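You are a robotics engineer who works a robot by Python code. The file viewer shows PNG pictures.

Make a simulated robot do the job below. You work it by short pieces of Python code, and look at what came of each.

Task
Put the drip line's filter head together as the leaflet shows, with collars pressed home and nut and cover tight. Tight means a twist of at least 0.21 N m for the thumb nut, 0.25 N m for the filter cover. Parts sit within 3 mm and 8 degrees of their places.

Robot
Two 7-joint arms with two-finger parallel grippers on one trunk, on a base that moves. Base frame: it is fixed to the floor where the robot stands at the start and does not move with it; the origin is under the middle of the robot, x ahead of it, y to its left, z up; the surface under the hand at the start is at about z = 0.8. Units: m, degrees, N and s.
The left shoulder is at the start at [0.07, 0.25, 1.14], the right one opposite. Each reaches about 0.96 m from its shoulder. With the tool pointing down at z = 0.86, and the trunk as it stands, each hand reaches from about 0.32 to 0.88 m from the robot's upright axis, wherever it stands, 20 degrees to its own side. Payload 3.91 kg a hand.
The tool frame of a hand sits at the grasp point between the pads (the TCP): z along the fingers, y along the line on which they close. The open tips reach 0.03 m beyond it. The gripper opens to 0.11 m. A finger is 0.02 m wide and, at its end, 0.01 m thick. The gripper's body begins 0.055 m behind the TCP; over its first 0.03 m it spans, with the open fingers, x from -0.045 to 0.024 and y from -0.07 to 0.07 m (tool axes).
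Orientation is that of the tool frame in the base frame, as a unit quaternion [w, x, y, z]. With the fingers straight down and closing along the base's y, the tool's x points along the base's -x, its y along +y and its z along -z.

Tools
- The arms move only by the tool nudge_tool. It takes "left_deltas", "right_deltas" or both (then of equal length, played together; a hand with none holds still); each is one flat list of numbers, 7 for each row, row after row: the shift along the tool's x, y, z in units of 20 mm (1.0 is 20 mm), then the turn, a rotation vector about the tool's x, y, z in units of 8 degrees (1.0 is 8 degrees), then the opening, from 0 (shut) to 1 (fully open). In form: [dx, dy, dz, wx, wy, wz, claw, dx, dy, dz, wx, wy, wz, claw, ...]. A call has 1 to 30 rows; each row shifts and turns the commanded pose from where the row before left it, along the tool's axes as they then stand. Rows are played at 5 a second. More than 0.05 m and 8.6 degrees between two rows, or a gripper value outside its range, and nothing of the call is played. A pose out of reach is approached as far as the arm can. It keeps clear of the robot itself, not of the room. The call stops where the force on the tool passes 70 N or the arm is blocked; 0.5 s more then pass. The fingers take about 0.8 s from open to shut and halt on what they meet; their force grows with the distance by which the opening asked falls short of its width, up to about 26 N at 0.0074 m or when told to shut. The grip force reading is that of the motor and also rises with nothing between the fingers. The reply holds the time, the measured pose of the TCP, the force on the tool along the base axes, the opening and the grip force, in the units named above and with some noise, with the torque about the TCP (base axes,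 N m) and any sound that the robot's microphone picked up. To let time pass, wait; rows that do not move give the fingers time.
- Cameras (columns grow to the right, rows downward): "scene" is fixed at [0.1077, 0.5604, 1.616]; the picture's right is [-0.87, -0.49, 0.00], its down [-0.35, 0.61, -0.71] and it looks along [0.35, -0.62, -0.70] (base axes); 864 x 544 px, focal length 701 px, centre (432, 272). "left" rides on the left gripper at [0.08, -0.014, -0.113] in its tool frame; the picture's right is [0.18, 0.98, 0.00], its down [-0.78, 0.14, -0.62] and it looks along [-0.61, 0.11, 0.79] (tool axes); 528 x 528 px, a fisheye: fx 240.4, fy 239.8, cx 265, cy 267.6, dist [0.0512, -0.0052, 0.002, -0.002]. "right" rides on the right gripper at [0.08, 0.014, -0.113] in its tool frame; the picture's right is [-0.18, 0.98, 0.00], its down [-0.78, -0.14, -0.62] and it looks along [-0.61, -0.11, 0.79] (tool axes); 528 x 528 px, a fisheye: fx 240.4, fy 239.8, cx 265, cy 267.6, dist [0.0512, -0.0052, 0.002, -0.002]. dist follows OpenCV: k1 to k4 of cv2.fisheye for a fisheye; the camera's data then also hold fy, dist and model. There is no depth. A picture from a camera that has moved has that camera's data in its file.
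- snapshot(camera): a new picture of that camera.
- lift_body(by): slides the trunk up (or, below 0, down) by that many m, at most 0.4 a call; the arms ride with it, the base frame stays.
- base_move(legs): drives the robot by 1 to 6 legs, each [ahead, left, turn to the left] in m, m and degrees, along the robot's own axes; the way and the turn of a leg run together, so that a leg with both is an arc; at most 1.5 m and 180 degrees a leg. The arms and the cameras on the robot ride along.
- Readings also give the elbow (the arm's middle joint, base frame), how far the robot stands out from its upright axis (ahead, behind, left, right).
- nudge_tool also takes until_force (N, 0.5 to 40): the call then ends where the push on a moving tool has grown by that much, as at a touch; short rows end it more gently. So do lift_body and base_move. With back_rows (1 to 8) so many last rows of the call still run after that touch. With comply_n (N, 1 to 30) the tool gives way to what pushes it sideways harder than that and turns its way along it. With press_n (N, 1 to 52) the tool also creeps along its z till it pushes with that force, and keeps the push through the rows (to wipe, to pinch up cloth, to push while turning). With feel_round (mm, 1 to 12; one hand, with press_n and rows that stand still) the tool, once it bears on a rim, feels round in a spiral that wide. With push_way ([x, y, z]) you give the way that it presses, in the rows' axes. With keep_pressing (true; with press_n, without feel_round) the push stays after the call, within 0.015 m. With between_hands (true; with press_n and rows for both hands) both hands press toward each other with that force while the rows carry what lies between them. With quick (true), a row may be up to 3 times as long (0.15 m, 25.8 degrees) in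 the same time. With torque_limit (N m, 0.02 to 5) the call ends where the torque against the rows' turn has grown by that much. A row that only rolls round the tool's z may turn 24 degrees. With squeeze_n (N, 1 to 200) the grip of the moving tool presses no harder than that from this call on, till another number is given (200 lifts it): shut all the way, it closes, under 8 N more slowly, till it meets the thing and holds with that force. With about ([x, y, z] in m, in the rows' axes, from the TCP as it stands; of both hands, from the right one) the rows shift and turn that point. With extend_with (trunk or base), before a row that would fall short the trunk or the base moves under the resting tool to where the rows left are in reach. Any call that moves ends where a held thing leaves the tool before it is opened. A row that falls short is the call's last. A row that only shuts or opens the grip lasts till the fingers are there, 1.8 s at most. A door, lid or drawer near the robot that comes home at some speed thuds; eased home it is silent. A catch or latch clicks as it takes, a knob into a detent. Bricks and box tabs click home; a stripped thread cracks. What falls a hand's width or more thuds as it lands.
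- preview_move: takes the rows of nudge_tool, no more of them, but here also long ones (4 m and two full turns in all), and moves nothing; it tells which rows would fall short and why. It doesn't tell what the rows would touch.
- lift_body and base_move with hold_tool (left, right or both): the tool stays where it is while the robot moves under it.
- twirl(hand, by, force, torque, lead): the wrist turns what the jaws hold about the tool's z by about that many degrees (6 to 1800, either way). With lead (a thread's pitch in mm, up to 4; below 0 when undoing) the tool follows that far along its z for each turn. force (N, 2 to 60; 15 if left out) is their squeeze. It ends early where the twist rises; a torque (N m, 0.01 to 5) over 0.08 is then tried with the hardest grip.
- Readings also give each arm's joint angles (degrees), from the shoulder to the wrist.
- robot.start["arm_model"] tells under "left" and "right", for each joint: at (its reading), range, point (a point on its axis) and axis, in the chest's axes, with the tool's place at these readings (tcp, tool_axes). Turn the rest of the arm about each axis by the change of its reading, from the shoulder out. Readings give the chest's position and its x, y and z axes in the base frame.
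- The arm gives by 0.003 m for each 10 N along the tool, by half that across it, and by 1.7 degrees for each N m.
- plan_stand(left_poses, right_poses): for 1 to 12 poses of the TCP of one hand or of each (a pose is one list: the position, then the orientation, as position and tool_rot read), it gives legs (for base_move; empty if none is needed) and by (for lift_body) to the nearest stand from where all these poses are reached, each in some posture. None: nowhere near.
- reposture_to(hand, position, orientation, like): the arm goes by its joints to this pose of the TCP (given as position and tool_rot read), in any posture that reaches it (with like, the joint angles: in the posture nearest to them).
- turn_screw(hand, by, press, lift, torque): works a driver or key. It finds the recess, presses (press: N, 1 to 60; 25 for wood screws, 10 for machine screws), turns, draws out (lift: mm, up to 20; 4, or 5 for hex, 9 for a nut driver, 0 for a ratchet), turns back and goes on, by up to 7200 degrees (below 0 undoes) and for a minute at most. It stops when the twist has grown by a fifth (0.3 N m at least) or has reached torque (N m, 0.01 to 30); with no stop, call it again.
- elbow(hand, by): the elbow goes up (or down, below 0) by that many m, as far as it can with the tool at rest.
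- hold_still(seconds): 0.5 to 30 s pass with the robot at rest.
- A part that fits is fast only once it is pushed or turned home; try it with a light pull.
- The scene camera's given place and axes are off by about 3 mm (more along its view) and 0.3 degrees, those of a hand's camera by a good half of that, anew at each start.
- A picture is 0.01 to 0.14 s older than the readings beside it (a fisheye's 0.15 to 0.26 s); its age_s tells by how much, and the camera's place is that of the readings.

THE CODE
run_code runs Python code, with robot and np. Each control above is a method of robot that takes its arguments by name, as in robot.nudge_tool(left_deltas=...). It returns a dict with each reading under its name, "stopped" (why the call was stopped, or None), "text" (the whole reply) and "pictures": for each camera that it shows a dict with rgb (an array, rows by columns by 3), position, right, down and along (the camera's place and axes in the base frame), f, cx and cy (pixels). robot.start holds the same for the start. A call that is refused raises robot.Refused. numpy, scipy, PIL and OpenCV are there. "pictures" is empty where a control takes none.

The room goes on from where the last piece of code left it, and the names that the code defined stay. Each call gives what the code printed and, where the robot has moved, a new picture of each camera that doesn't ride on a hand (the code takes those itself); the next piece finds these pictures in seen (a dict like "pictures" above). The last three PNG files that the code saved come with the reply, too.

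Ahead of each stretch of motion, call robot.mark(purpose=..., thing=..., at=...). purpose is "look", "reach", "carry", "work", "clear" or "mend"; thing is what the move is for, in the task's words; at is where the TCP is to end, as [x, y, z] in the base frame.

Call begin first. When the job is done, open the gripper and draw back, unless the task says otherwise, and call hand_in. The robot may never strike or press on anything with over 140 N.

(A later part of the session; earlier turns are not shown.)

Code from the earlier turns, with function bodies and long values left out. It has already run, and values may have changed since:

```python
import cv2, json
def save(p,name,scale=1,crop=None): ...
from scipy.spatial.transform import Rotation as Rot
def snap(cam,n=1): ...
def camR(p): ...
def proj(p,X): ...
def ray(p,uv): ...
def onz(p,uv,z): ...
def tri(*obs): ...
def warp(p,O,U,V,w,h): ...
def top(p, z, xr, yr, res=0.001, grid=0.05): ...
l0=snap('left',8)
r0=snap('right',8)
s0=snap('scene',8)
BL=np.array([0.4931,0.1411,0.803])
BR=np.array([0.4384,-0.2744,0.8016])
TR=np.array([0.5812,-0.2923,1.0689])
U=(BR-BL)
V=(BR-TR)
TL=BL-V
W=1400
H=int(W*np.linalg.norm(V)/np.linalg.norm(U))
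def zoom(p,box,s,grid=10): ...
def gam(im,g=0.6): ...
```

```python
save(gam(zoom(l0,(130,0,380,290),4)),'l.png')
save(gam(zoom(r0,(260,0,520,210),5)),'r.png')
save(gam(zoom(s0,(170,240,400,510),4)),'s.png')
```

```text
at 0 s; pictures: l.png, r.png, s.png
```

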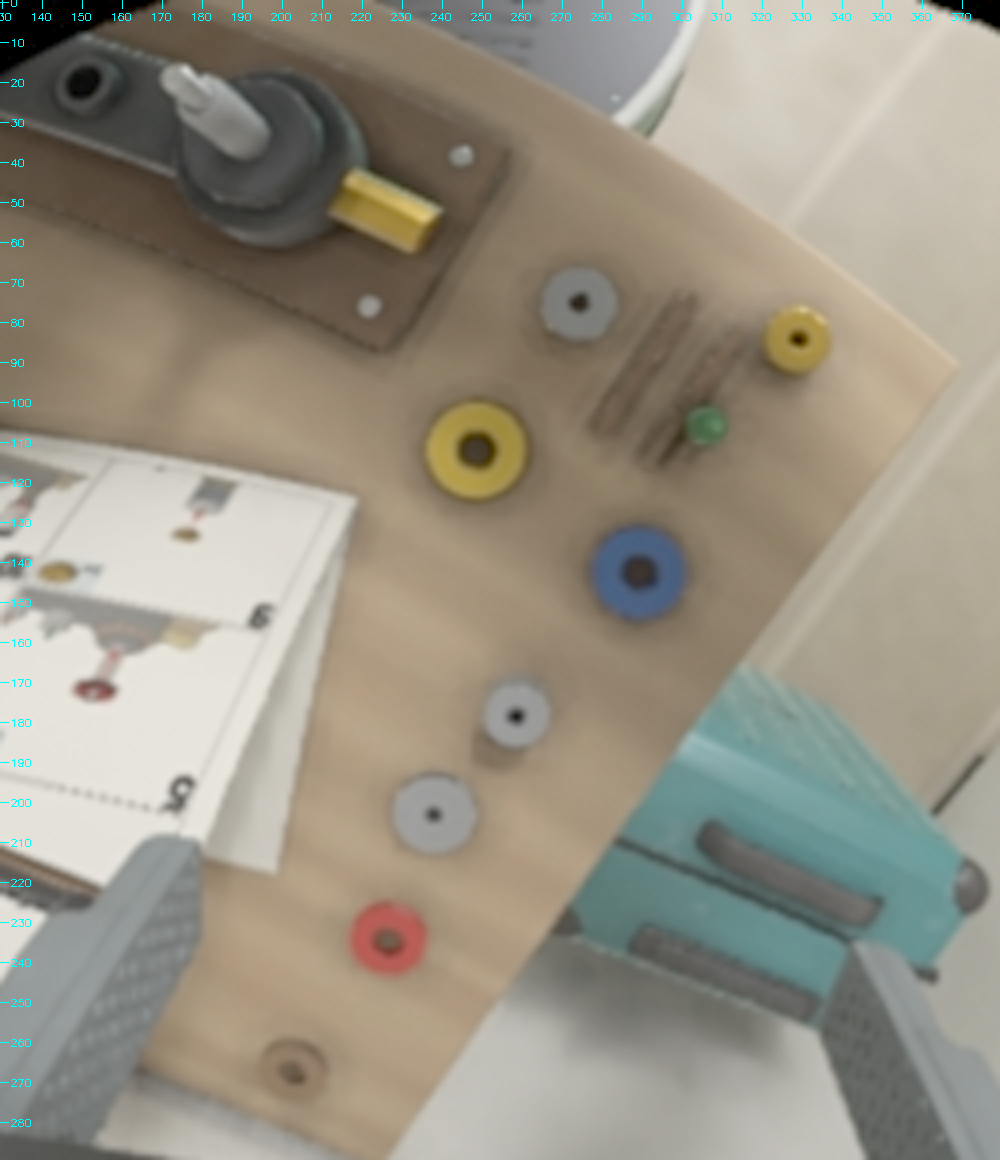

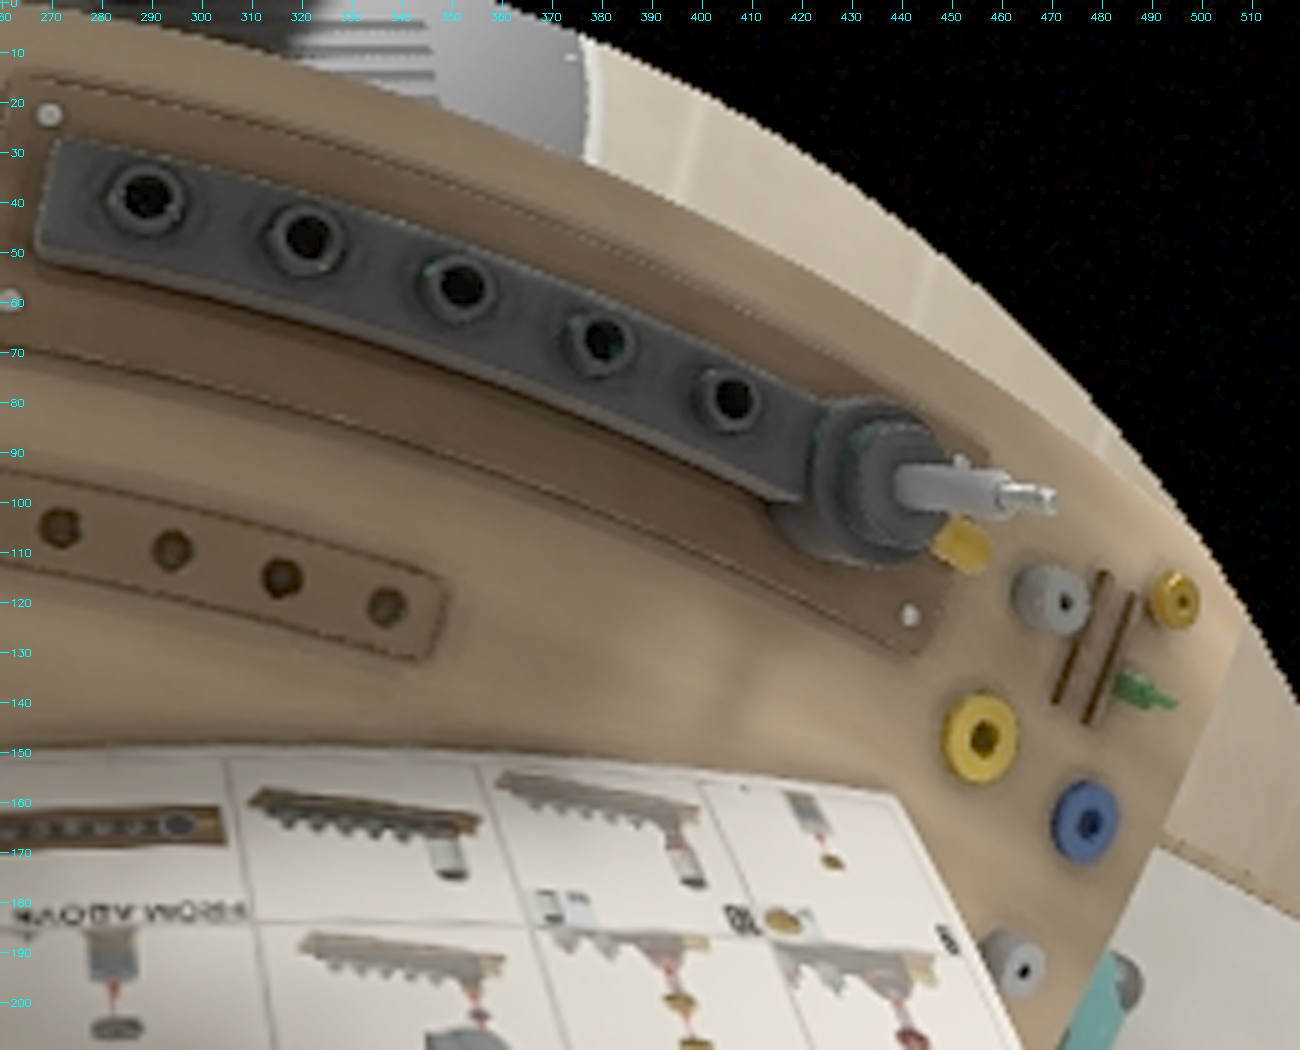

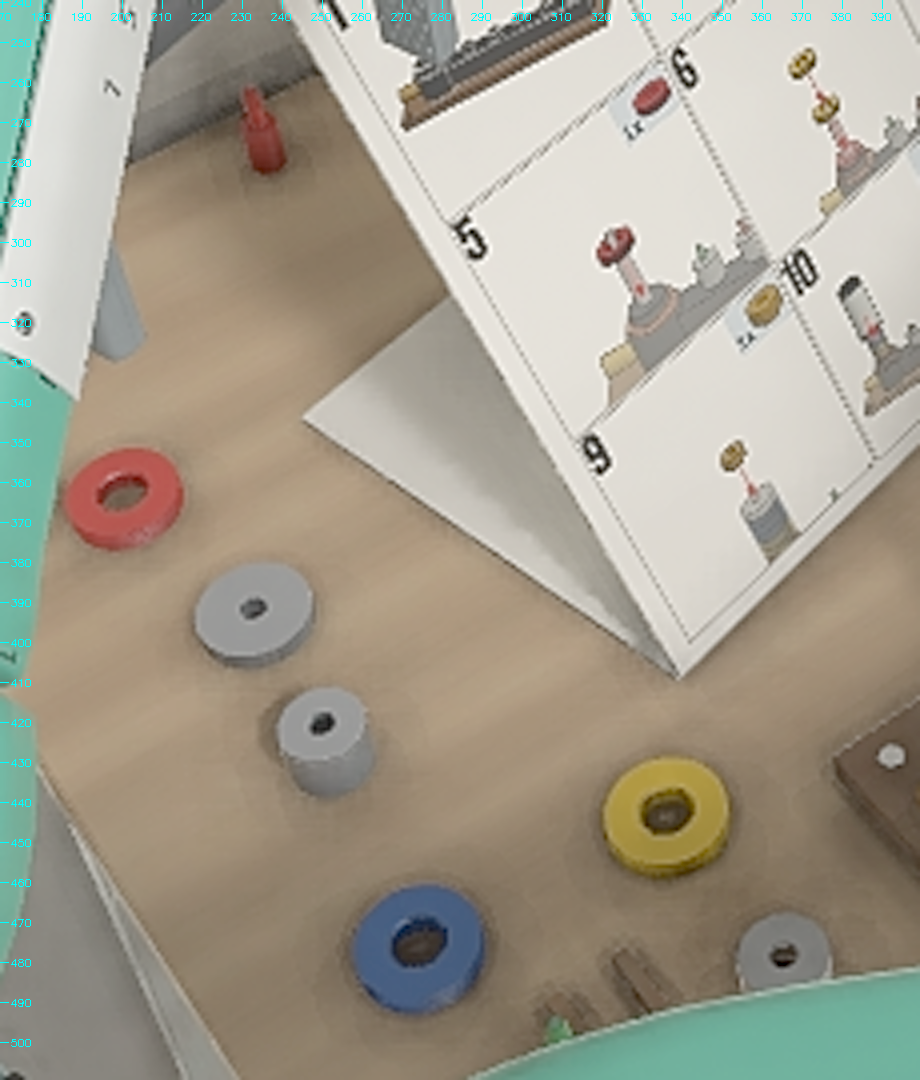

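```python
def Z(x0,y0,s): return lambda c,r:(x0+c/s-0.5,y0+r/s-0.5)
sA=Z(370,270,5); sB=Z(460,130,5); sC=Z(170,240,4); rA=Z(110,0,5); rB=Z(260,0,5); lA=Z(130,0,4)
P0={
's1':dict(s=sA(593,520),r=rB(735,399),l=lA(83,84)),
's2':dict(s=sA(733,425),r=rB(604,340)),
's3':dict(s=sA(867,334),r=rB(464,285)),
's4':dict(s=sA(994,246),r=rB(309,236)),
's5':dict(s=sA(1115,164),r=rB(147,196)),
'scrA':dict(s=sA(114,794),r=rB(910,615),l=lA(369,306)),
'scrB':dict(s=sA(284,986),l=lA(461,155)),
'scrC':dict(s=sA(1265,276),r=rA(799,114)),
'tip':dict(s=sA(383,460),r=rB(1049,499),l=lA(175,77)),
'yR':dict(s=sB(875,819),r=rA(578,175)),
'cR1':dict(s=sB(877,506),r=rA(248,390)),
'cR2':dict(s=sB(391,188),r=rA(227,969)),
'bR1':dict(s=sB(692,454),r=rA(284,567)),
'bR2':dict(s=sB(132,187),r=rA(372,1124)),
'ring':dict(s=sB(572,331),r=rA(226,754)),
'nB':dict(s=sB(863,334),r=rA(98,526)),
'nY':dict(s=sB(1041,430),r=rA(96,334)),
'yL':dict(s=sC(667,811),r=rB(984,739),l=lA(477,451)),
'bL':dict(s=sC(419,941),r=rB(1089,824),l=lA(639,573)),
'cL1':dict(s=sC(784,955),r=rB(1066,602),l=lA(579,302)),
'cL2':dict(s=sC(322,722),r=rB(1024,971),l=lA(516,716)),
'plate':dict(s=sC(253,608),l=lA(434,815)),
'rL':dict(s=sC(122,492),l=lA(388,941)),
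'nut':dict(r=rB(1182,602),l=lA(799,339)),
'nG':dict(r=rB(1172,702),l=lA(709,426)),
'h1':dict(s=sA(536,248),r=rB(387,607)),
'h6':dict(s=sB(556,652),r=rA(584,491)),
}
cams={'s':s0,'r':r0,'l':l0}
for k,v in P0.items():
    print(k,*tri(*[(cams[c],uv) for c,uv in v.items()]))
from scipy.optimize import least_squares
def adj(p,d):
    q=dict(p); M=camR(p); Rr=Rot.from_rotvec(d[3:]).as_matrix()
    q['position']=np.array(p['position'])+M.T@d[:3]; M2=Rr@M
    q['right'],q['down'],q['along']=M2; return q
names=list(P0); X0=np.array([tri(*[(cams[c],uv) for c,uv in P0[k].items()])[0] for k in names])
def res(x):
    cs={c:adj(cams[c],x[6*i:6*i+6]) for i,c in enumerate('srl')}; X=x[18:].reshape(-1,3); r=[]
    for k,Xk in zip(names,X):
        for c,uv in P0[k].items(): r+=list((proj(cs[c],Xk)-uv)/0.3)
    for i,s in enumerate((1,0.55,0.55)): r+=list(x[6*i:6*i+3]/(0.002*s))+list(x[6*i+3:6*i+6]/(np.radians(0.2)*s))
    for grp in (['s1','s2','s3','s4','s5'],['scrA','scrB','scrC'],['yR','bR1','bR2','yL','bL','rL'],['cR1','cR2','cL1','cL2'],['h1','h6'],['nB','nY','nG']):
        z=np.array([X[names.index(k),2] for k in grp]); r+=list((z-z.mean())/0.0003)
    return np.array(r)
o=least_squares(res,np.r_[np.zeros(18),X0.ravel()],loss='soft_l1')
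print(o.cost,len(o.fun)); D0=o.x[:18].reshape(3,6); print(D0[:,:3]*1000,np.degrees(D0[:,3:]))
PT=dict(zip(names,o.x[18:].reshape(-1,3)))
for k in PT: print(k,PT[k])
s0c,r0c,l0c=[adj(cams[c],D0[i]) for i,c in enumerate('srl')]
```

```text
s1 [0.3299 0.0224 0.8579] [0.003, 0.0018, 0.0028]
s2 [ 0.3096 -0.0251  0.8576] [0.0019, 0.0019]
s3 [ 0.2906 -0.073   0.858 ] [0.0022, 0.0022]
s4 [ 0.2719 -0.1218  0.8578] [0.0022, 0.0022]
s5 [ 0.2531 -0.1702  0.857 ] [0.0023, 0.0023]
scrA [0.412  0.1351 0.8131] [0.0017, 0.0011, 0.002]
scrB [0.3443 0.1594 0.807 ] [0.0001, 0.0001]
scrC [ 0.2058 -0.1919  0.8118] [0.0026, 0.0026]
tip [0.3563 0.0917 0.9428] [0.0017, 0.0012, 0.002]
yR [ 0.2112 -0.2701  0.8066] [0.0025, 0.0025]
cR1 [ 0.2562 -0.4014  0.8194] [0.0028, 0.0028]
cR2 [ 0.4738 -0.4833  0.8248] [0.0029, 0.0029]
bR1 [ 0.3247 -0.4111  0.8075] [0.003, 0.003]
bR2 [ 0.5648 -0.4499  0.814 ] [0.0019, 0.0019]
ring [ 0.389  -0.4603  0.8043] [0.0031, 0.0031]
nB [ 0.2865 -0.4658  0.8382] [0.0032, 0.0032]
nY [ 0.2165 -0.4458  0.8369] [0.0033, 0.0033]
yL [0.4669 0.1873 0.8082] [0.0018, 0.001, 0.0021]
bL [0.5073 0.2649 0.8082] [0.0011, 0.0009, 0.0017]
cL1 [0.3993 0.2175 0.8221] [0.0016, 0.0012, 0.0019]
cL2 [0.578  0.2232 0.8237] [0.0009, 0.001, 0.0018]
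plate [0.6406 0.1915 0.8057] [0.001, 0.001]
rL [0.7148 0.1764 0.8078] [0.0008, 0.0008]
nut [0.393  0.3064 0.8141] [0.0008, 0.0008]
nG [0.4385 0.2744 0.8428] [0.002, 0.002]
h1 [ 0.4046 -0.0974  0.8075] [0.0018, 0.0018]
h6 [ 0.3288 -0.2925  0.807 ] [0.0027, 0.0027]
12.481694306880016 163
[[-1.2977  0.8764  3.3068]
 [-0.8781  1.1236 -0.3053]
 [ 1.4398 -0.6232 -0.1969]] [[-0.0512  0.1504  0.2524]
 [ 0.0192  0.0678  0.018 ]
 [ 0.0062 -0.0071 -0.0904]]
s1 [0.3308 0.0231 0.8572]
s2 [ 0.3118 -0.0253  0.8572]
s3 [ 0.2929 -0.0734  0.8573]
s4 [ 0.2744 -0.1223  0.8573]
s5 [ 0.2557 -0.1707  0.8572]
scrA [0.4129 0.1359 0.8125]
scrB [0.3452 0.1623 0.8125]
scrC [ 0.2086 -0.1924  0.8125]
tip [0.3573 0.0928 0.9425]
yR [ 0.2143 -0.2706  0.8074]
cR1 [ 0.2596 -0.4009  0.8215]
cR2 [ 0.4783 -0.4865  0.8215]
bR1 [ 0.3279 -0.4118  0.8074]
bR2 [ 0.5715 -0.4552  0.8073]
ring [ 0.3925 -0.4619  0.803 ]
nB [ 0.2899 -0.465   0.84  ]
nY [ 0.2202 -0.4443  0.84  ]
yL [0.4677 0.1882 0.8073]
bL [0.508  0.2658 0.8073]
cL1 [0.4    0.2183 0.8216]
cL2 [0.5795 0.2242 0.8216]
plate [0.6402 0.1936 0.8069]
rL [0.7153 0.1784 0.8073]
nut [0.3929 0.3085 0.8117]
nG [0.4392 0.2763 0.8401]
h1 [ 0.4073 -0.0977  0.8059]
h6 [ 0.3318 -0.2935  0.806 ]
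at 0 s; pictures: none, as the robot has not moved
```

```python
def circ(c,z,r,n=60,ax=None):
    t=np.linspace(0,2*np.pi,n+1); return np.stack([c[0]+r*np.cos(t),c[1]+r*np.sin(t),np.full(n+1,z)],-1)
def overlay(p,curves,box,s,g=0.6,grid=10,dots=True):
    im=gam(zoom(p,box,s,grid),g).copy()
    for C in curves:
        uv=(proj(p,C)-[int(box[0]),int(box[1])]+0.5)*s
        if dots:
            for u in uv: 
                if abs(u).max()<1e4: cv2.circle(im,(int(round(u[0])),int(round(u[1]))),1,(0,255,0),-1)
        else: cv2.polylines(im,[np.round(uv*8).astype(np.int32)],False,(0,255,0),1,cv2.LINE_AA,3)
    return im
def boxof(p,curves,m=8):
    uv=np.concatenate([proj(p,C) for C in curves]); H,W=p['rgb'].shape[:2]
    return (max(0,int(uv[:,0].min()-m)),max(0,int(uv[:,1].min()-m)),min(W,int(uv[:,0].max()+m)),min(H,int(uv[:,1].max()+m)))
def tile(ims,w=1500):
    rows=[];cur=[];x=0
    for im in ims:
        if cur and x+im.shape[1]>w: rows.append(cur);cur=[];x=0
        cur.append(im);x+=im.shape[1]+4
    rows.append(cur)
    H=sum(max(i.shape[0] for i in r)+4 for r in rows); Wd=max(sum(i.shape[1]+4 for i in r) for r in rows)
    out=np.zeros((H,Wd,3),np.uint8); y=0
    for r in rows:
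        x=0
        for i in r: out[y:y+i.shape[0],x:x+i.shape[1]]=i; x+=i.shape[1]+4
        y+=max(i.shape[0] for i in r)+4
    return out
print('red nozzle L', onz(s0c,sC(266,160),0.7995), onz(s0c,sC(251,92),0.84))
print('red nozzle R', onz(r0c,rA(170,220),0.7995), onz(r0c,rA(122,204),0.84))
print('cover', onz(r0c,rA(358,140),0.7995),[onz(r0c,rA(264,78),z) for z in (0.88,0.89,0.9,0.91)])
print('knot',onz(l0c,lA(293,1070),0.7995))
print('table corners',onz(l0c,lA(958,368),0.7995),onz(l0c,lA(385,1162),0.7995),onz(s0c,sB(275,3),0.7995),onz(s0c,sC(130,165),0.7995),onz(s0c,sC(315,75),0.7995))
print('leaf base',onz(s0c,sC(302,417),0.802),onz(s0c,sC(681,678),0.802))
sp=PT['tip']
C=[circ(sp,z,r,30) for z,r in ((0.9425,0.004),(0.92,0.0075),(0.868,0.0075),(0.868,0.023),(0.856,0.023),(0.856,0.031),(0.812,0.031))]
C2=[circ(PT['s1'],z,r,30) for z,r in ((0.8572,0.007),(0.8572,0.011),(0.845,0.011))]
ims=[overlay(p,C+C2,boxof(p,C+C2),7) for p in (s0c,r0c,l0c)]
save(tile(ims),'a.png')
def nozC(c,z0=0.7995): return [circ(c,z0,0.0065,20),circ(c,z0+0.024,0.0065,20),circ(c,z0+0.04,0.003,12)]
def colC(c,z0=0.7995): return [circ(c,z0,0.0145,30),circ(c,z0+0.022,0.0145,30),circ(c,z0+0.022,0.004,12)]
def disC(c,z0=0.7995): return [circ(c,z0,0.021,30),circ(c,z0+0.008,0.021,30),circ(c,z0+0.008,0.008,20)]
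ims=[]
for p,C in ((s0c,nozC(PT['nB'])),(r0c,nozC(PT['nB'])),(s0c,colC(PT['cL2'])),(l0c,colC(PT['cL1'])),(s0c,disC(PT['yL'])),(l0c,disC(PT['yL'])),(r0c,[circ(PT['ring'],0.803,0.024,30),circ(PT['ring'],0.803,0.029,30)]),(l0c,[circ(PT['nut'],0.8117,0.013,30),circ(PT['nut'],0.7995,0.013,30)])):
    ims.append(overlay(p,C,boxof(p,C,5),10))
save(tile(ims),'b.png')
```

```text
red nozzle L [0.7907 0.017  0.7995] [0.7877 0.0177 0.84  ]
red nozzle R [ 0.1757 -0.4223  0.7995] [ 0.177  -0.4219  0.84  ]
cover [ 0.1727 -0.3452  0.7995] [array([ 0.1707, -0.3495,  0.88  ]), array([ 0.1753, -0.3465,  0.89  ]), array([ 0.18  , -0.3435,  0.9   ]), array([ 0.1847, -0.3405,  0.91  ])]
knot [0.8174 0.1281 0.7995]
table corners [0.3812 0.3829 0.7995] [0.8823 0.1886 0.7995] [ 0.5831 -0.6104  0.7995] [0.8369 0.047  0.7995] [ 0.8068 -0.0322  0.7995]
leaf base [0.686  0.1159 0.802 ] [0.4961 0.1403 0.802 ]
at 0 s; pictures: a.png, b.png
```

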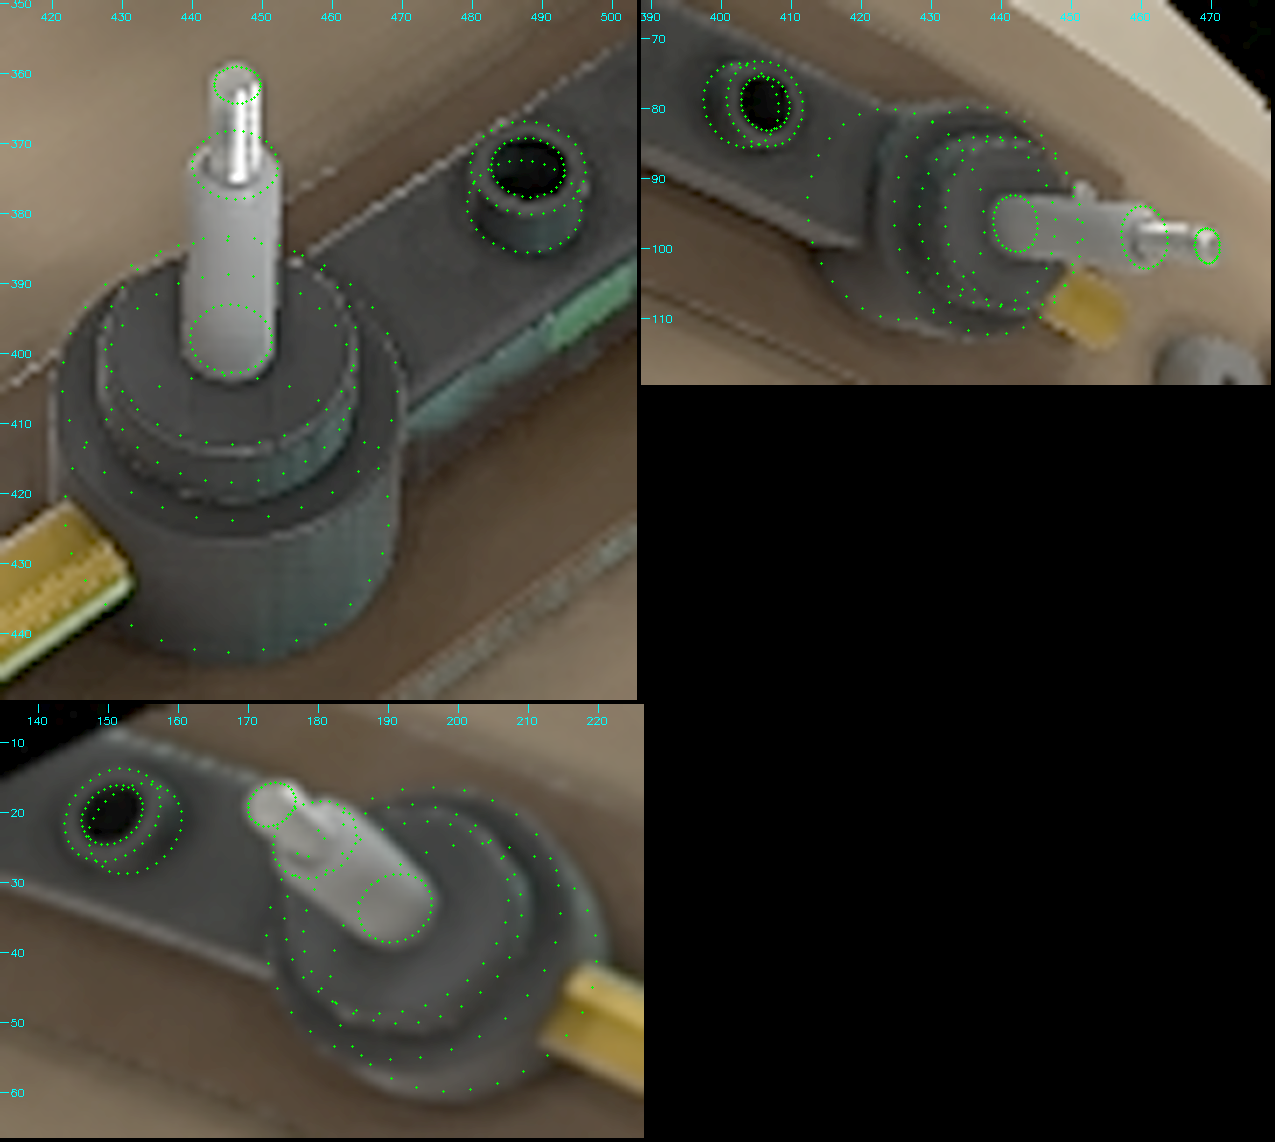

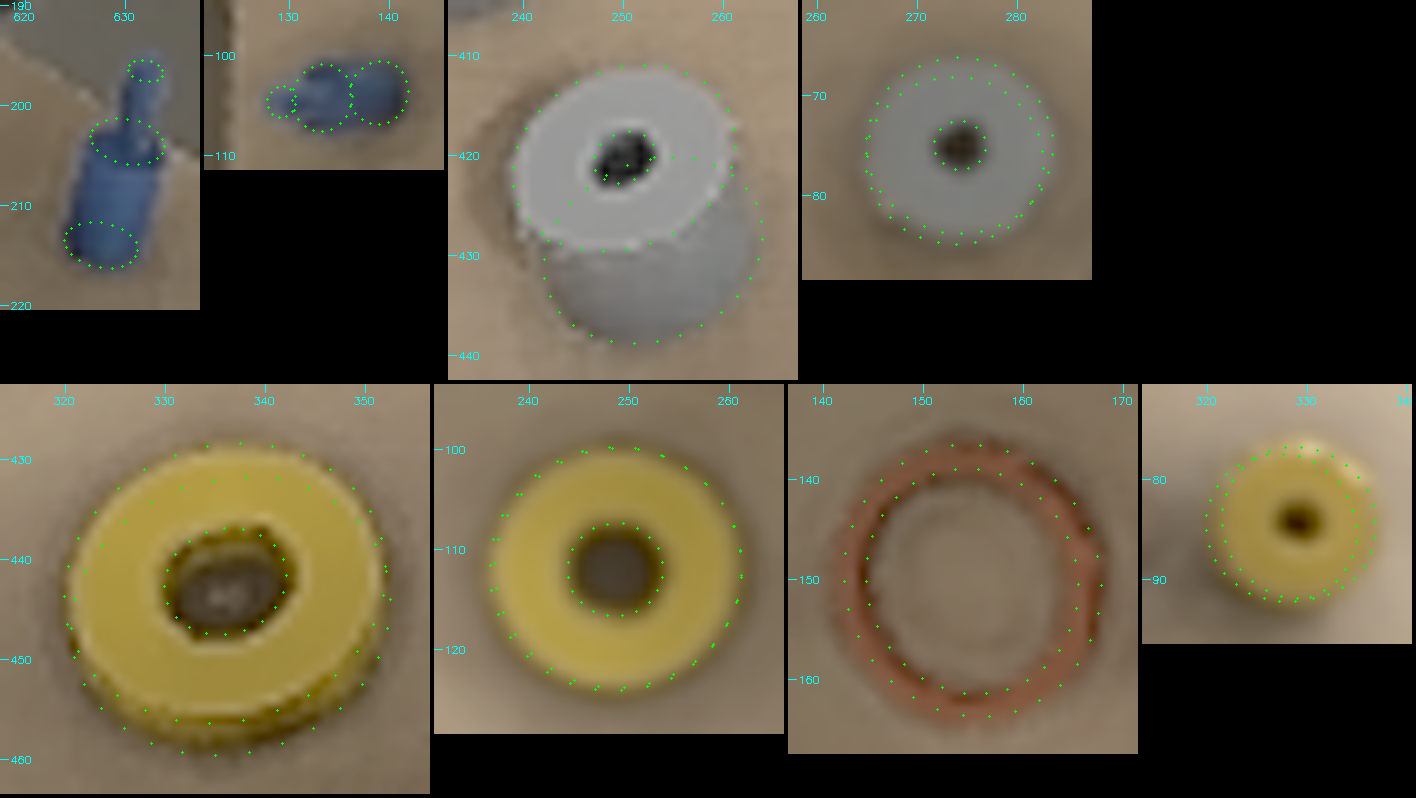

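```python
ang=np.arctan2(*(PT['s5']-PT['s1'])[[0,1]]*[1,-1]); print(np.degrees(ang))
e1=np.array([np.cos(ang),np.sin(ang),0]); e2=np.array([-np.sin(ang),np.cos(ang),0])
T=lambda X:np.array([np.dot(X,e1),np.dot(X,e2),X[2]])
for X in ([0.3812,0.3829,0.8],[0.8823,0.1886,0.8],[0.5831,-0.6104,0.8],[0.789,0.017,0.8],PT['s1'],PT['tip']): print(T(np.array(X)))
for uv in ((365,202),(376,190)): print(T(onz(l0c,uv,0.0)))
save(gam(zoom(l0,(150,130,528,400),3.5,20),0.9),'l.png'); save(gam(zoom(r0,(0,40,280,380),3.5,20),0.8),'r.png'); save(gam(zoom(s0,(160,0,760,340),2.4,20),0.8),'s.png')
```

```text
-21.17041279448575
[0.2172 0.4947 0.8   ]
[0.7546 0.4945 0.8   ]
[ 0.7642 -0.3586  0.8   ]
[0.7296 0.3008 0.8   ]
[0.3001 0.141  0.8572]
[0.2996 0.2156 0.9425]
[0.4639 1.11   0.    ]
[0.3692 1.1144 0.    ]
at 0 s; pictures: l.png, r.png, s.png
```

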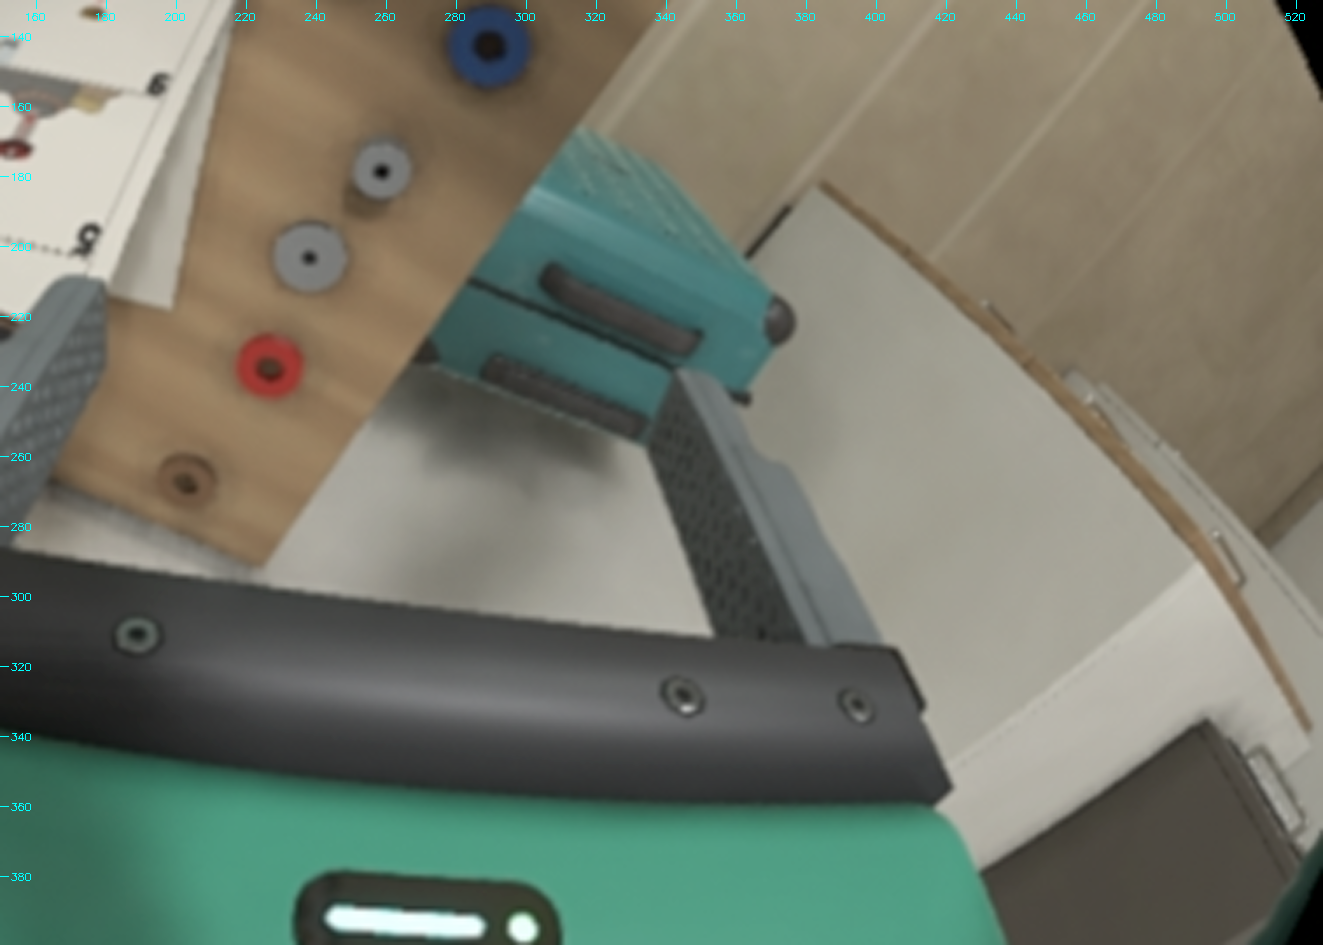

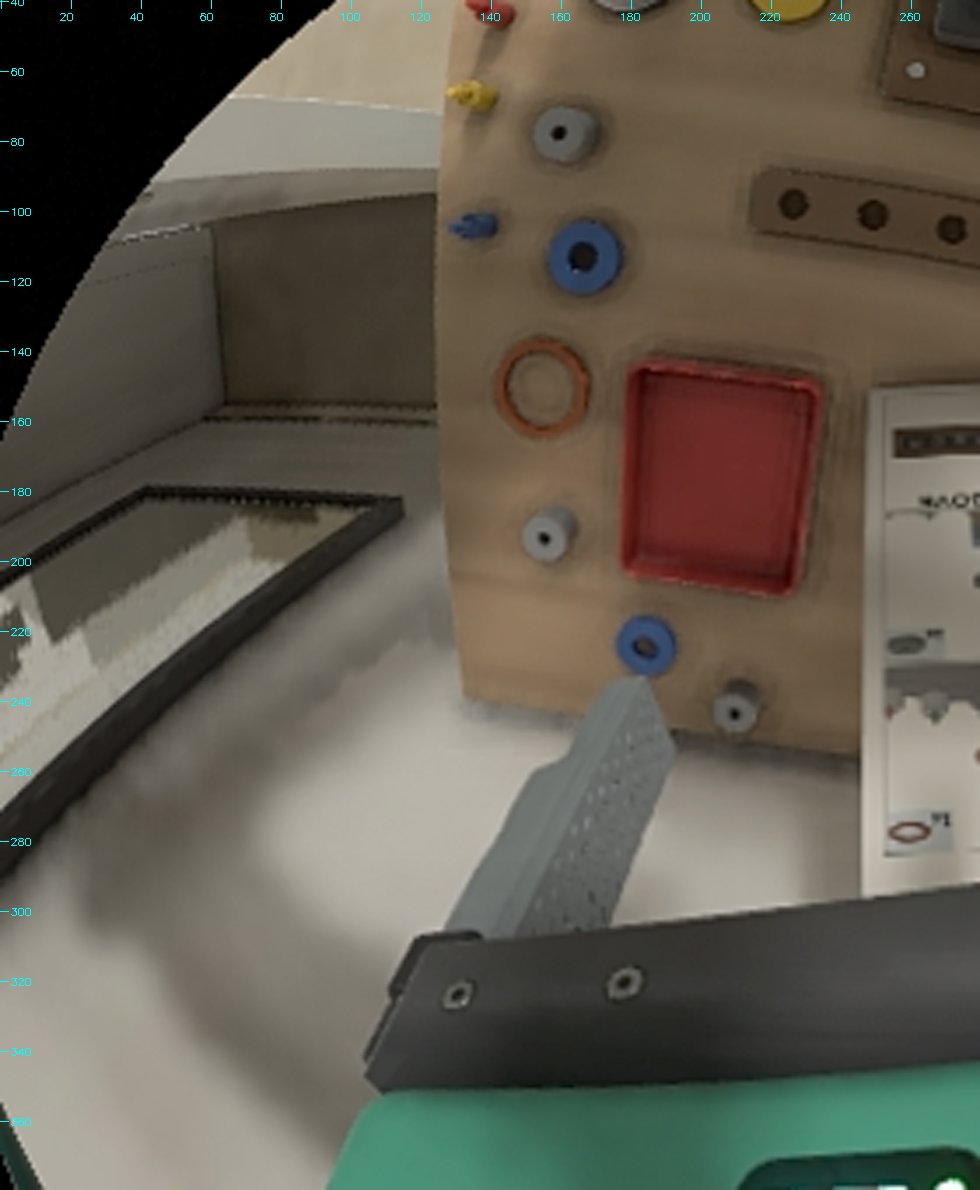

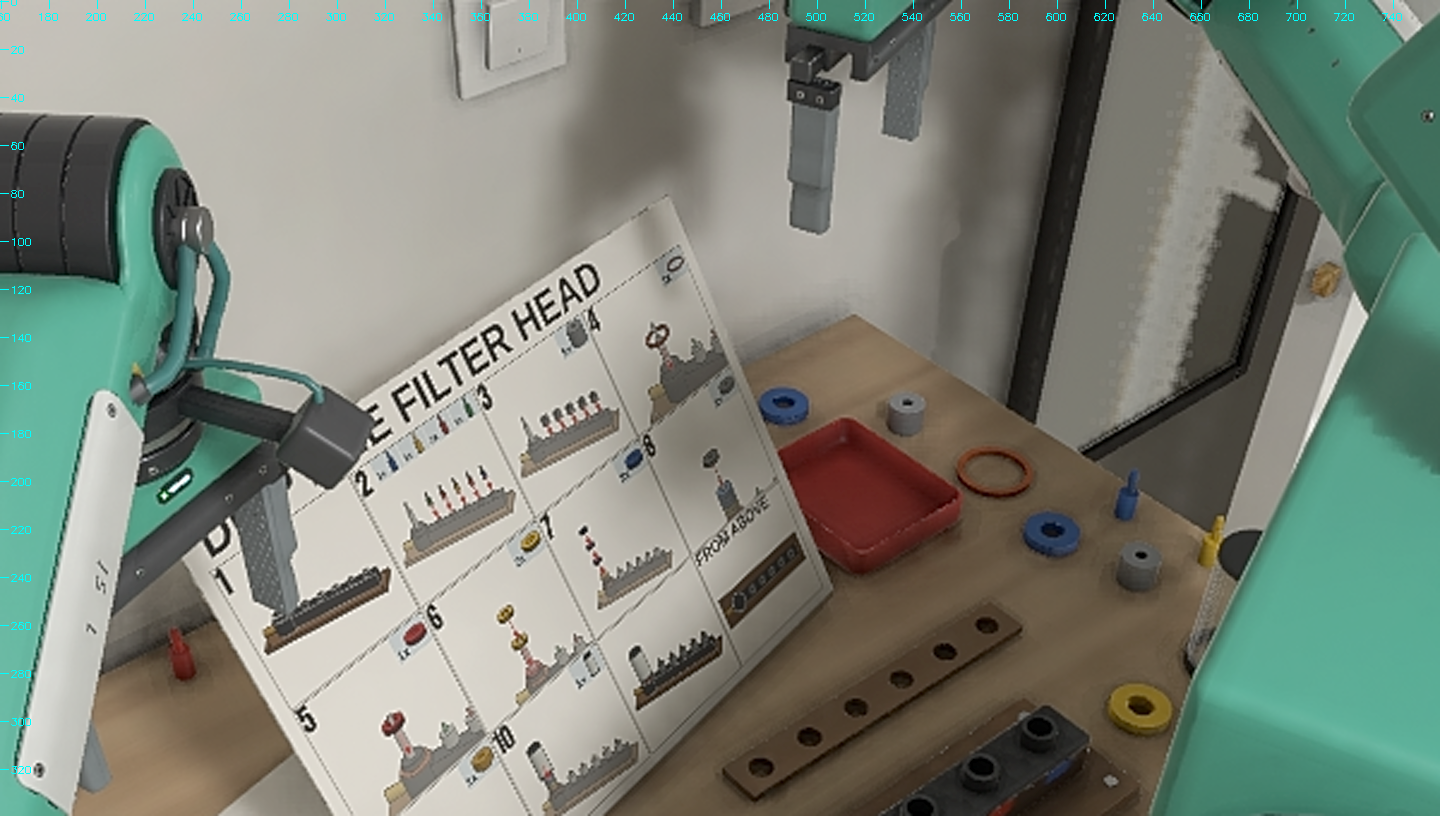

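```python
X,e=tri((s0c,(677,155.5)),(r0c,(41.5,179.5))); print(T(X),e)
print(T(onz(r0c,(70,154.5),0.0)),T(onz(r0c,(120,155),0.0)))
AM=robot.start['arm_model']
def fk(side,q,full=False):
    m=AM[side]; Rm=np.eye(3); t=np.zeros(3); pts=[]; axs=[]
    for i in range(7):
        p=Rm@np.array(m['point'][i])+t; a=Rm@np.array(m['axis'][i]); a/=np.linalg.norm(a)
        pts.append(p); axs.append(a)
        Ri=Rot.from_rotvec(a*np.radians(q[i]-m['at'][i])).as_matrix()
        Rm=Ri@Rm; t=Ri@(t-p)+p
    tcp=Rm@np.array(m['tcp'])+t; A=Rm@np.array(m['tool_axes']).T
    return (tcp,A,np.array(pts),np.array(axs)) if full else (tcp,A)
def qR(q): return Rot.from_quat([q[1],q[2],q[3],q[0]]).as_matrix()
def Rq(M):
    x,y,z,w=Rot.from_matrix(M).as_quat(); return [w,x,y,z]
def Rz(d): return Rot.from_euler('z',d,degrees=True).as_matrix()
def Ry(d): return Rot.from_euler('y',d,degrees=True).as_matrix()
def Rx(d): return Rot.from_euler('x',d,degrees=True).as_matrix()
RD=np.diag([-1.,1,-1])
def ori(yaw,tilt=0,roll=0): return Rz(yaw)@Ry(-tilt)@Rx(roll)@RD   # tilt>0: fingers lean forward
print(ori(0,20)[:,2])
def ik(side,pos,Rm,chest,head,q0,w=0.002):
    Rb=Rz(head); pc=Rb.T@(np.array(pos)-chest); Rc=Rb.T@Rm
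    rg=np.array(AM[side]['range'])
    def f(q):
        t,A=fk(side,q)
        return np.r_[(t-pc)*100,Rot.from_matrix(A@Rc.T).as_rotvec()*20,w*(q-q0)*0.3, 0.05*((q-rg.mean(1))/(rg[:,1]-rg[:,0])*2)**5]
    o=least_squares(f,np.clip(q0,rg[:,0]+.1,rg[:,1]-.1),bounds=(rg[:,0],rg[:,1]))
    return o.x,np.linalg.norm(o.fun[:3])/100,np.degrees(np.linalg.norm(o.fun[3:6])/20)
PT['nR1']=np.array([0.789,0.0173,0.84]); PT['nR2']=np.array([0.1764,-0.4221,0.84]); PT['cover']=np.array([0.1735,-0.3462,0.886]); PT['cR3']=onz(r0c,rA(499,1220),0.8215)
for k in PT: print(k,T(PT[k]))
Lp=[list(np.r_[PT[k][:2],z])+Rq(ori(-21)) for k,z in (('s1',0.89),('s2',0.89),('tip',1.0),('nG',0.85),('nut',0.83),('rL',0.83))]+[[0.789,0.017,0.85]+Rq(ori(-21,20))]
Rp=[list(np.r_[PT[k][:2],z])+Rq(ori(-21)) for k,z in (('s3',0.89),('s5',0.89),('tip',1.05),('nR2',0.85),('cover',0.9),('cR3',0.83))]
print(robot.plan_stand(left_poses=Lp,right_poses=Rp)['text'])
```

```text
[ 0.7673 -1.059   0.4271] [0.0021, 0.0021]
[ 0.7652 -1.2357  0.    ] [ 0.7627 -0.8557  0.    ]
[ 0.342   0.     -0.9397]
s1 [0.3001 0.141  0.8572]
s2 [0.2999 0.089  0.8572]
s3 [0.2997 0.0373 0.8573]
s4 [ 0.3    -0.015   0.8573]
s5 [ 0.3001 -0.0668  0.8572]
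scrA [0.3359 0.2759 0.8125]
scrB [0.2633 0.276  0.8125]
scrC [ 0.264  -0.1041  0.8125]
tip [0.2996 0.2156 0.9425]
yR [ 0.2975 -0.1749  0.8074]
cR1 [ 0.3868 -0.2801  0.8215]
cR2 [ 0.6218 -0.2809  0.8215]
bR1 [ 0.4545 -0.2656  0.8074]
bR2 [ 0.6973 -0.2181  0.8073]
ring [ 0.5328 -0.2889  0.803 ]
nB [ 0.4383 -0.329   0.84  ]
nY [ 0.3658 -0.3348  0.84  ]
yL [0.3682 0.3444 0.8073]
bL [0.3777 0.4314 0.8073]
cL1 [0.2941 0.348  0.8216]
cL2 [0.4595 0.4184 0.8216]
plate [0.527  0.4118 0.8069]
rL [0.6026 0.4246 0.8073]
nut [0.2549 0.4296 0.8117]
nG [0.3098 0.4162 0.8401]
h1 [0.4151 0.056  0.8059]
h6 [ 0.4154 -0.1539  0.806 ]
nR1 [0.7295 0.3011 0.84  ]
nR2 [ 0.3169 -0.3299  0.84  ]
cover [ 0.2868 -0.2602  0.886 ]
cR3 [ 0.7297 -0.1533  0.8215]
legs: [[0.0, 0.0, -15.0]]
by: -0.3
at 0 s; pictures: scene
```

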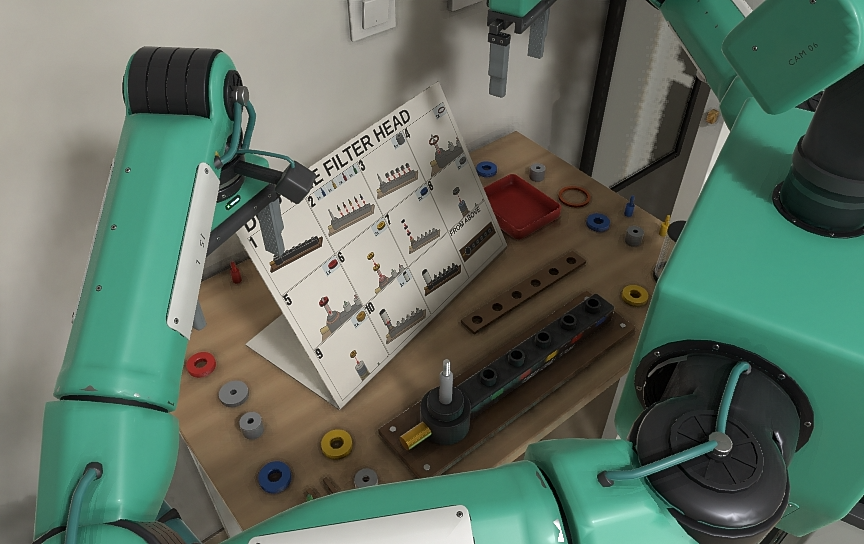

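```python
for c in ('left','right'):
    ps=[robot.snapshot(camera=c) for _ in range(6)]
    print(ps[0]['text'], ps[0]['taken'])
    for q in ps: p=q['pictures'][c]; print(p['position'],p['along'],p['right'])
print({k:v for k,v in s0.items() if k!='rgb'})
st=robot.start
def rows_to(p0,R0,p1,R1,claw):
    d=R0.T@(np.array(p1)-p0)/0.02; w=np.degrees(Rot.from_matrix(R0.T@R1).as_rotvec())/8
    return list(d)+list(w)+[claw]
def Wd(Xt): return Xt[0]*e1+Xt[1]*e2+np.array([0,0,Xt[2]])
A0=np.degrees(ang)
def prev(side,Xt,yaw,tilt,stand,dz):
    # stand=(x',y',heading') ; test the same relative pose from the present stand
    rel=Rz(-stand[2])@(np.array(Xt)-[stand[0],stand[1],dz]); Rm=ori(yaw-stand[2],tilt)
    p0=np.array(st[side+'_position']); R0=qR(st[side+'_tool_rot'])
    return robot.preview_move(**{side+'_deltas':rows_to(p0,R0,rel,Rm,0.4)})
r=prev('left',[0.3,0.141,0.88],0,0,(0,0.05,0),0.0); print(r)
print(prev('left',[0.3,0.141,0.88],0,0,(0,0.05,0),0.2)['text'])
print(prev('left',[0.3,0.141,0.88],0,0,(-0.08,0.05,0),0.0)['text'])
```

```text
taken 
[0.453  0.211  1.2444] [ 0.6047  0.1102 -0.7888] [-0.1781  0.984   0.0009]
[0.453  0.211  1.2444] [ 0.6047  0.1102 -0.7888] [-0.1781  0.984   0.0009]
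[0.453  0.211  1.2444] [ 0.6047  0.1102 -0.7888] [-0.1781  0.984   0.0009]
[0.453  0.211  1.2444] [ 0.6047  0.1102 -0.7888] [-0.1781  0.984   0.0009]
[0.453  0.211  1.2444] [ 0.6047  0.1102 -0.7888] [-0.1781  0.984   0.0009]
[0.453  0.211  1.2444] [ 0.6047  0.1102 -0.7888] [-0.1781  0.984   0.0009]
taken 
[ 0.3599 -0.2255  1.2858] [ 0.6054 -0.1099 -0.7883] [ 0.1782  0.984  -0.0005]
[ 0.3599 -0.2255  1.2858] [ 0.6054 -0.1099 -0.7883] [ 0.1782  0.984  -0.0005]
[ 0.3599 -0.2255  1.2858] [ 0.6054 -0.1099 -0.7883] [ 0.1782  0.984  -0.0005]
[ 0.3599 -0.2255  1.2858] [ 0.6054 -0.1099 -0.7883] [ 0.1782  0.984  -0.0005]
[ 0.3599 -0.2255  1.2858] [ 0.6054 -0.1099 -0.7883] [ 0.1782  0.984  -0.0005]
[ 0.3599 -0.2255  1.2858] [ 0.6054 -0.1099 -0.7883] [ 0.1782  0.984  -0.0005]
{'position': array([0.1077, 0.5604, 1.616 ]), 'right': array([-0.8693, -0.4944,  0.    ]), 'down': array([-0.3468,  0.6099, -0.7126]), 'along': array([ 0.3523, -0.6194, -0.7016]), 'f': 701.1, 'cx': 432.0, 'cy': 272.0, 'age_s': 0.046}
{'stopped': None, 'text': 'every row is in reach', 'every row is in reach': '', 'pictures': {}}
every row is in reach
every row is in reach
at 0 s; pictures: scene
```

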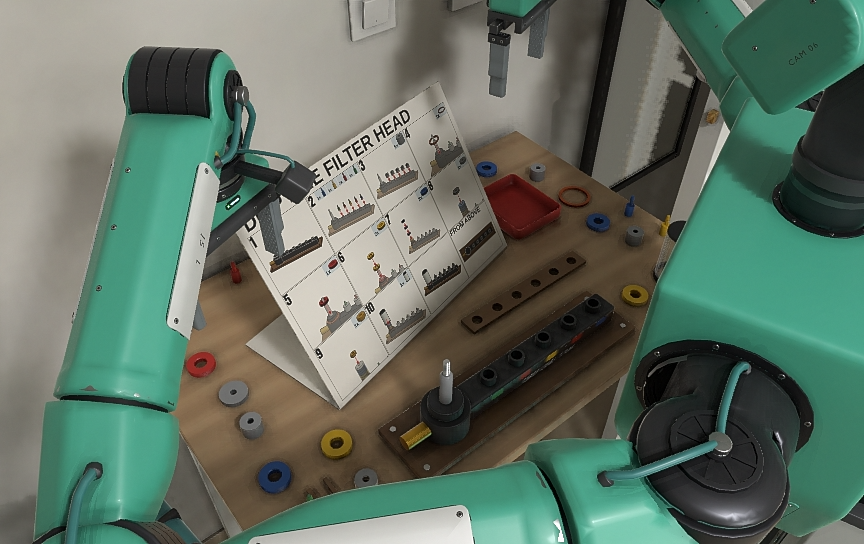

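```python
TP={k:T(v) for k,v in PT.items()}
def xy(k,z): return [TP[k][0],TP[k][1],z]
tests=[('left','s1',.875,0,0),('left','s2',.88,0,20),('left','s2',.875,0,0),('left','tip',.89,0,0),('left','tip',1.0,0,0),('left','nut',.83,0,0),('left','nG',.85,0,0),('left','rL',.83,0,0),('left','nR1',.85,0,20),
('right','s3',.875,0,0),('right','s3',.875,0,20),('right','s5',.875,0,0),('right','tip',.88,0,0),('right','tip',1.06,0,0),('right','tip',.88,30,0),('right','tip',1.06,30,0),('right','nR2',.85,0,0),('right','cover',.9,0,0),('right','yR',.83,0,0),('right','cR3',.83,0,20),('right','bR2',.83,0,0)]
for stand,dz in (((0,0.05,0),0.0),((0,0.05,0),0.15),((0,0.05,0),0.28),((-0.06,0.05,0),0.15),((-0.06,0.05,0),0.0)):
    print(stand,dz)
    for s,k,z,yaw,tl in tests:
        t=prev(s,xy(k,z),yaw,tl,stand,dz)['text']
        if 'every row' not in t: print('  ',s,k,z,yaw,tl,t[:260].replace('\n',' | '))
```

```text
(0, 0.05, 0) 0.0
   left tip 0.89 0 0 left hand would fall short: row 1 (row 1: joint 4 at its end (1 is at the shoulder); short by 0.057 m and 0.0 degrees; the last pose is in reach with the trunk moved by 0.1 m; with extend_with the robot looks for a place from which the rows are in reach)
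   left tip 1.0 0 0 left hand would fall short: row 1 (row 1: joint 4 at its end (1 is at the shoulder); short by 0.036 m and 0.0 degrees; the last pose is in reach with the trunk moved by -0.1 m; with extend_with the robot looks for a place from which the rows are in reach)
   left nut 0.83 0 0 left hand would fall short: row 1 (row 1: joint 4 at its end (1 is at the shoulder); short by 0.118 m and 0.0 degrees; the last pose is in reach with the trunk moved by 0.05 m; with extend_with the robot looks for a place from which the rows are in reach)
   right s5 0.875 0 0 right hand would fall short: row 1 (row 1: joint 4 at its end (1 is at the shoulder); short by 0.044 m and 0.0 degrees; the last pose is in reach with the trunk moved by 0.05 m; with extend_with the robot looks for a place from which the rows are in reach)
   right cover 0.9 0 0 right hand would fall short: row 1 (row 1: joint 4 at its end (1 is at the shoulder); short by 0.116 m and 0.0 degrees; the last pose is in reach with the trunk moved by 0.15 m; with extend_with the robot looks for a place from which the rows are in reach)
   right yR 0.83 0 0 right hand would fall short: row 1 (row 1: joint 4 at its end (1 is at the shoulder); short by 0.128 m and 0.0 degrees; the last pose is in reach with the trunk moved by 0.05 m; with extend_with the robot looks for a place from which the rows are in reach)
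(0, 0.05, 0) 0.15
   left tip 1.0 0 0 left hand would fall short: row 1 (row 1: joint 4 at its end (1 is at the shoulder); short by 0.047 m and 0.0 degrees; the last pose is in reach with the trunk moved by 0.05 m; with extend_with the robot looks for a place from which the rows are in reach)
   right cover 0.9 0 0 right hand would fall short: row 1 (row 1: joint 4 at its end (1 is at the shoulder); short by 0.148 m and 0.0 degrees; another posture of the arm reaches the last pose; with extend_with the robot looks for a place from which the rows are in reach)
(0, 0.05, 0) 0.28
(-0.06, 0.05, 0) 0.15
(-0.06, 0.05, 0) 0.0
at 0 s; pictures: scene
```

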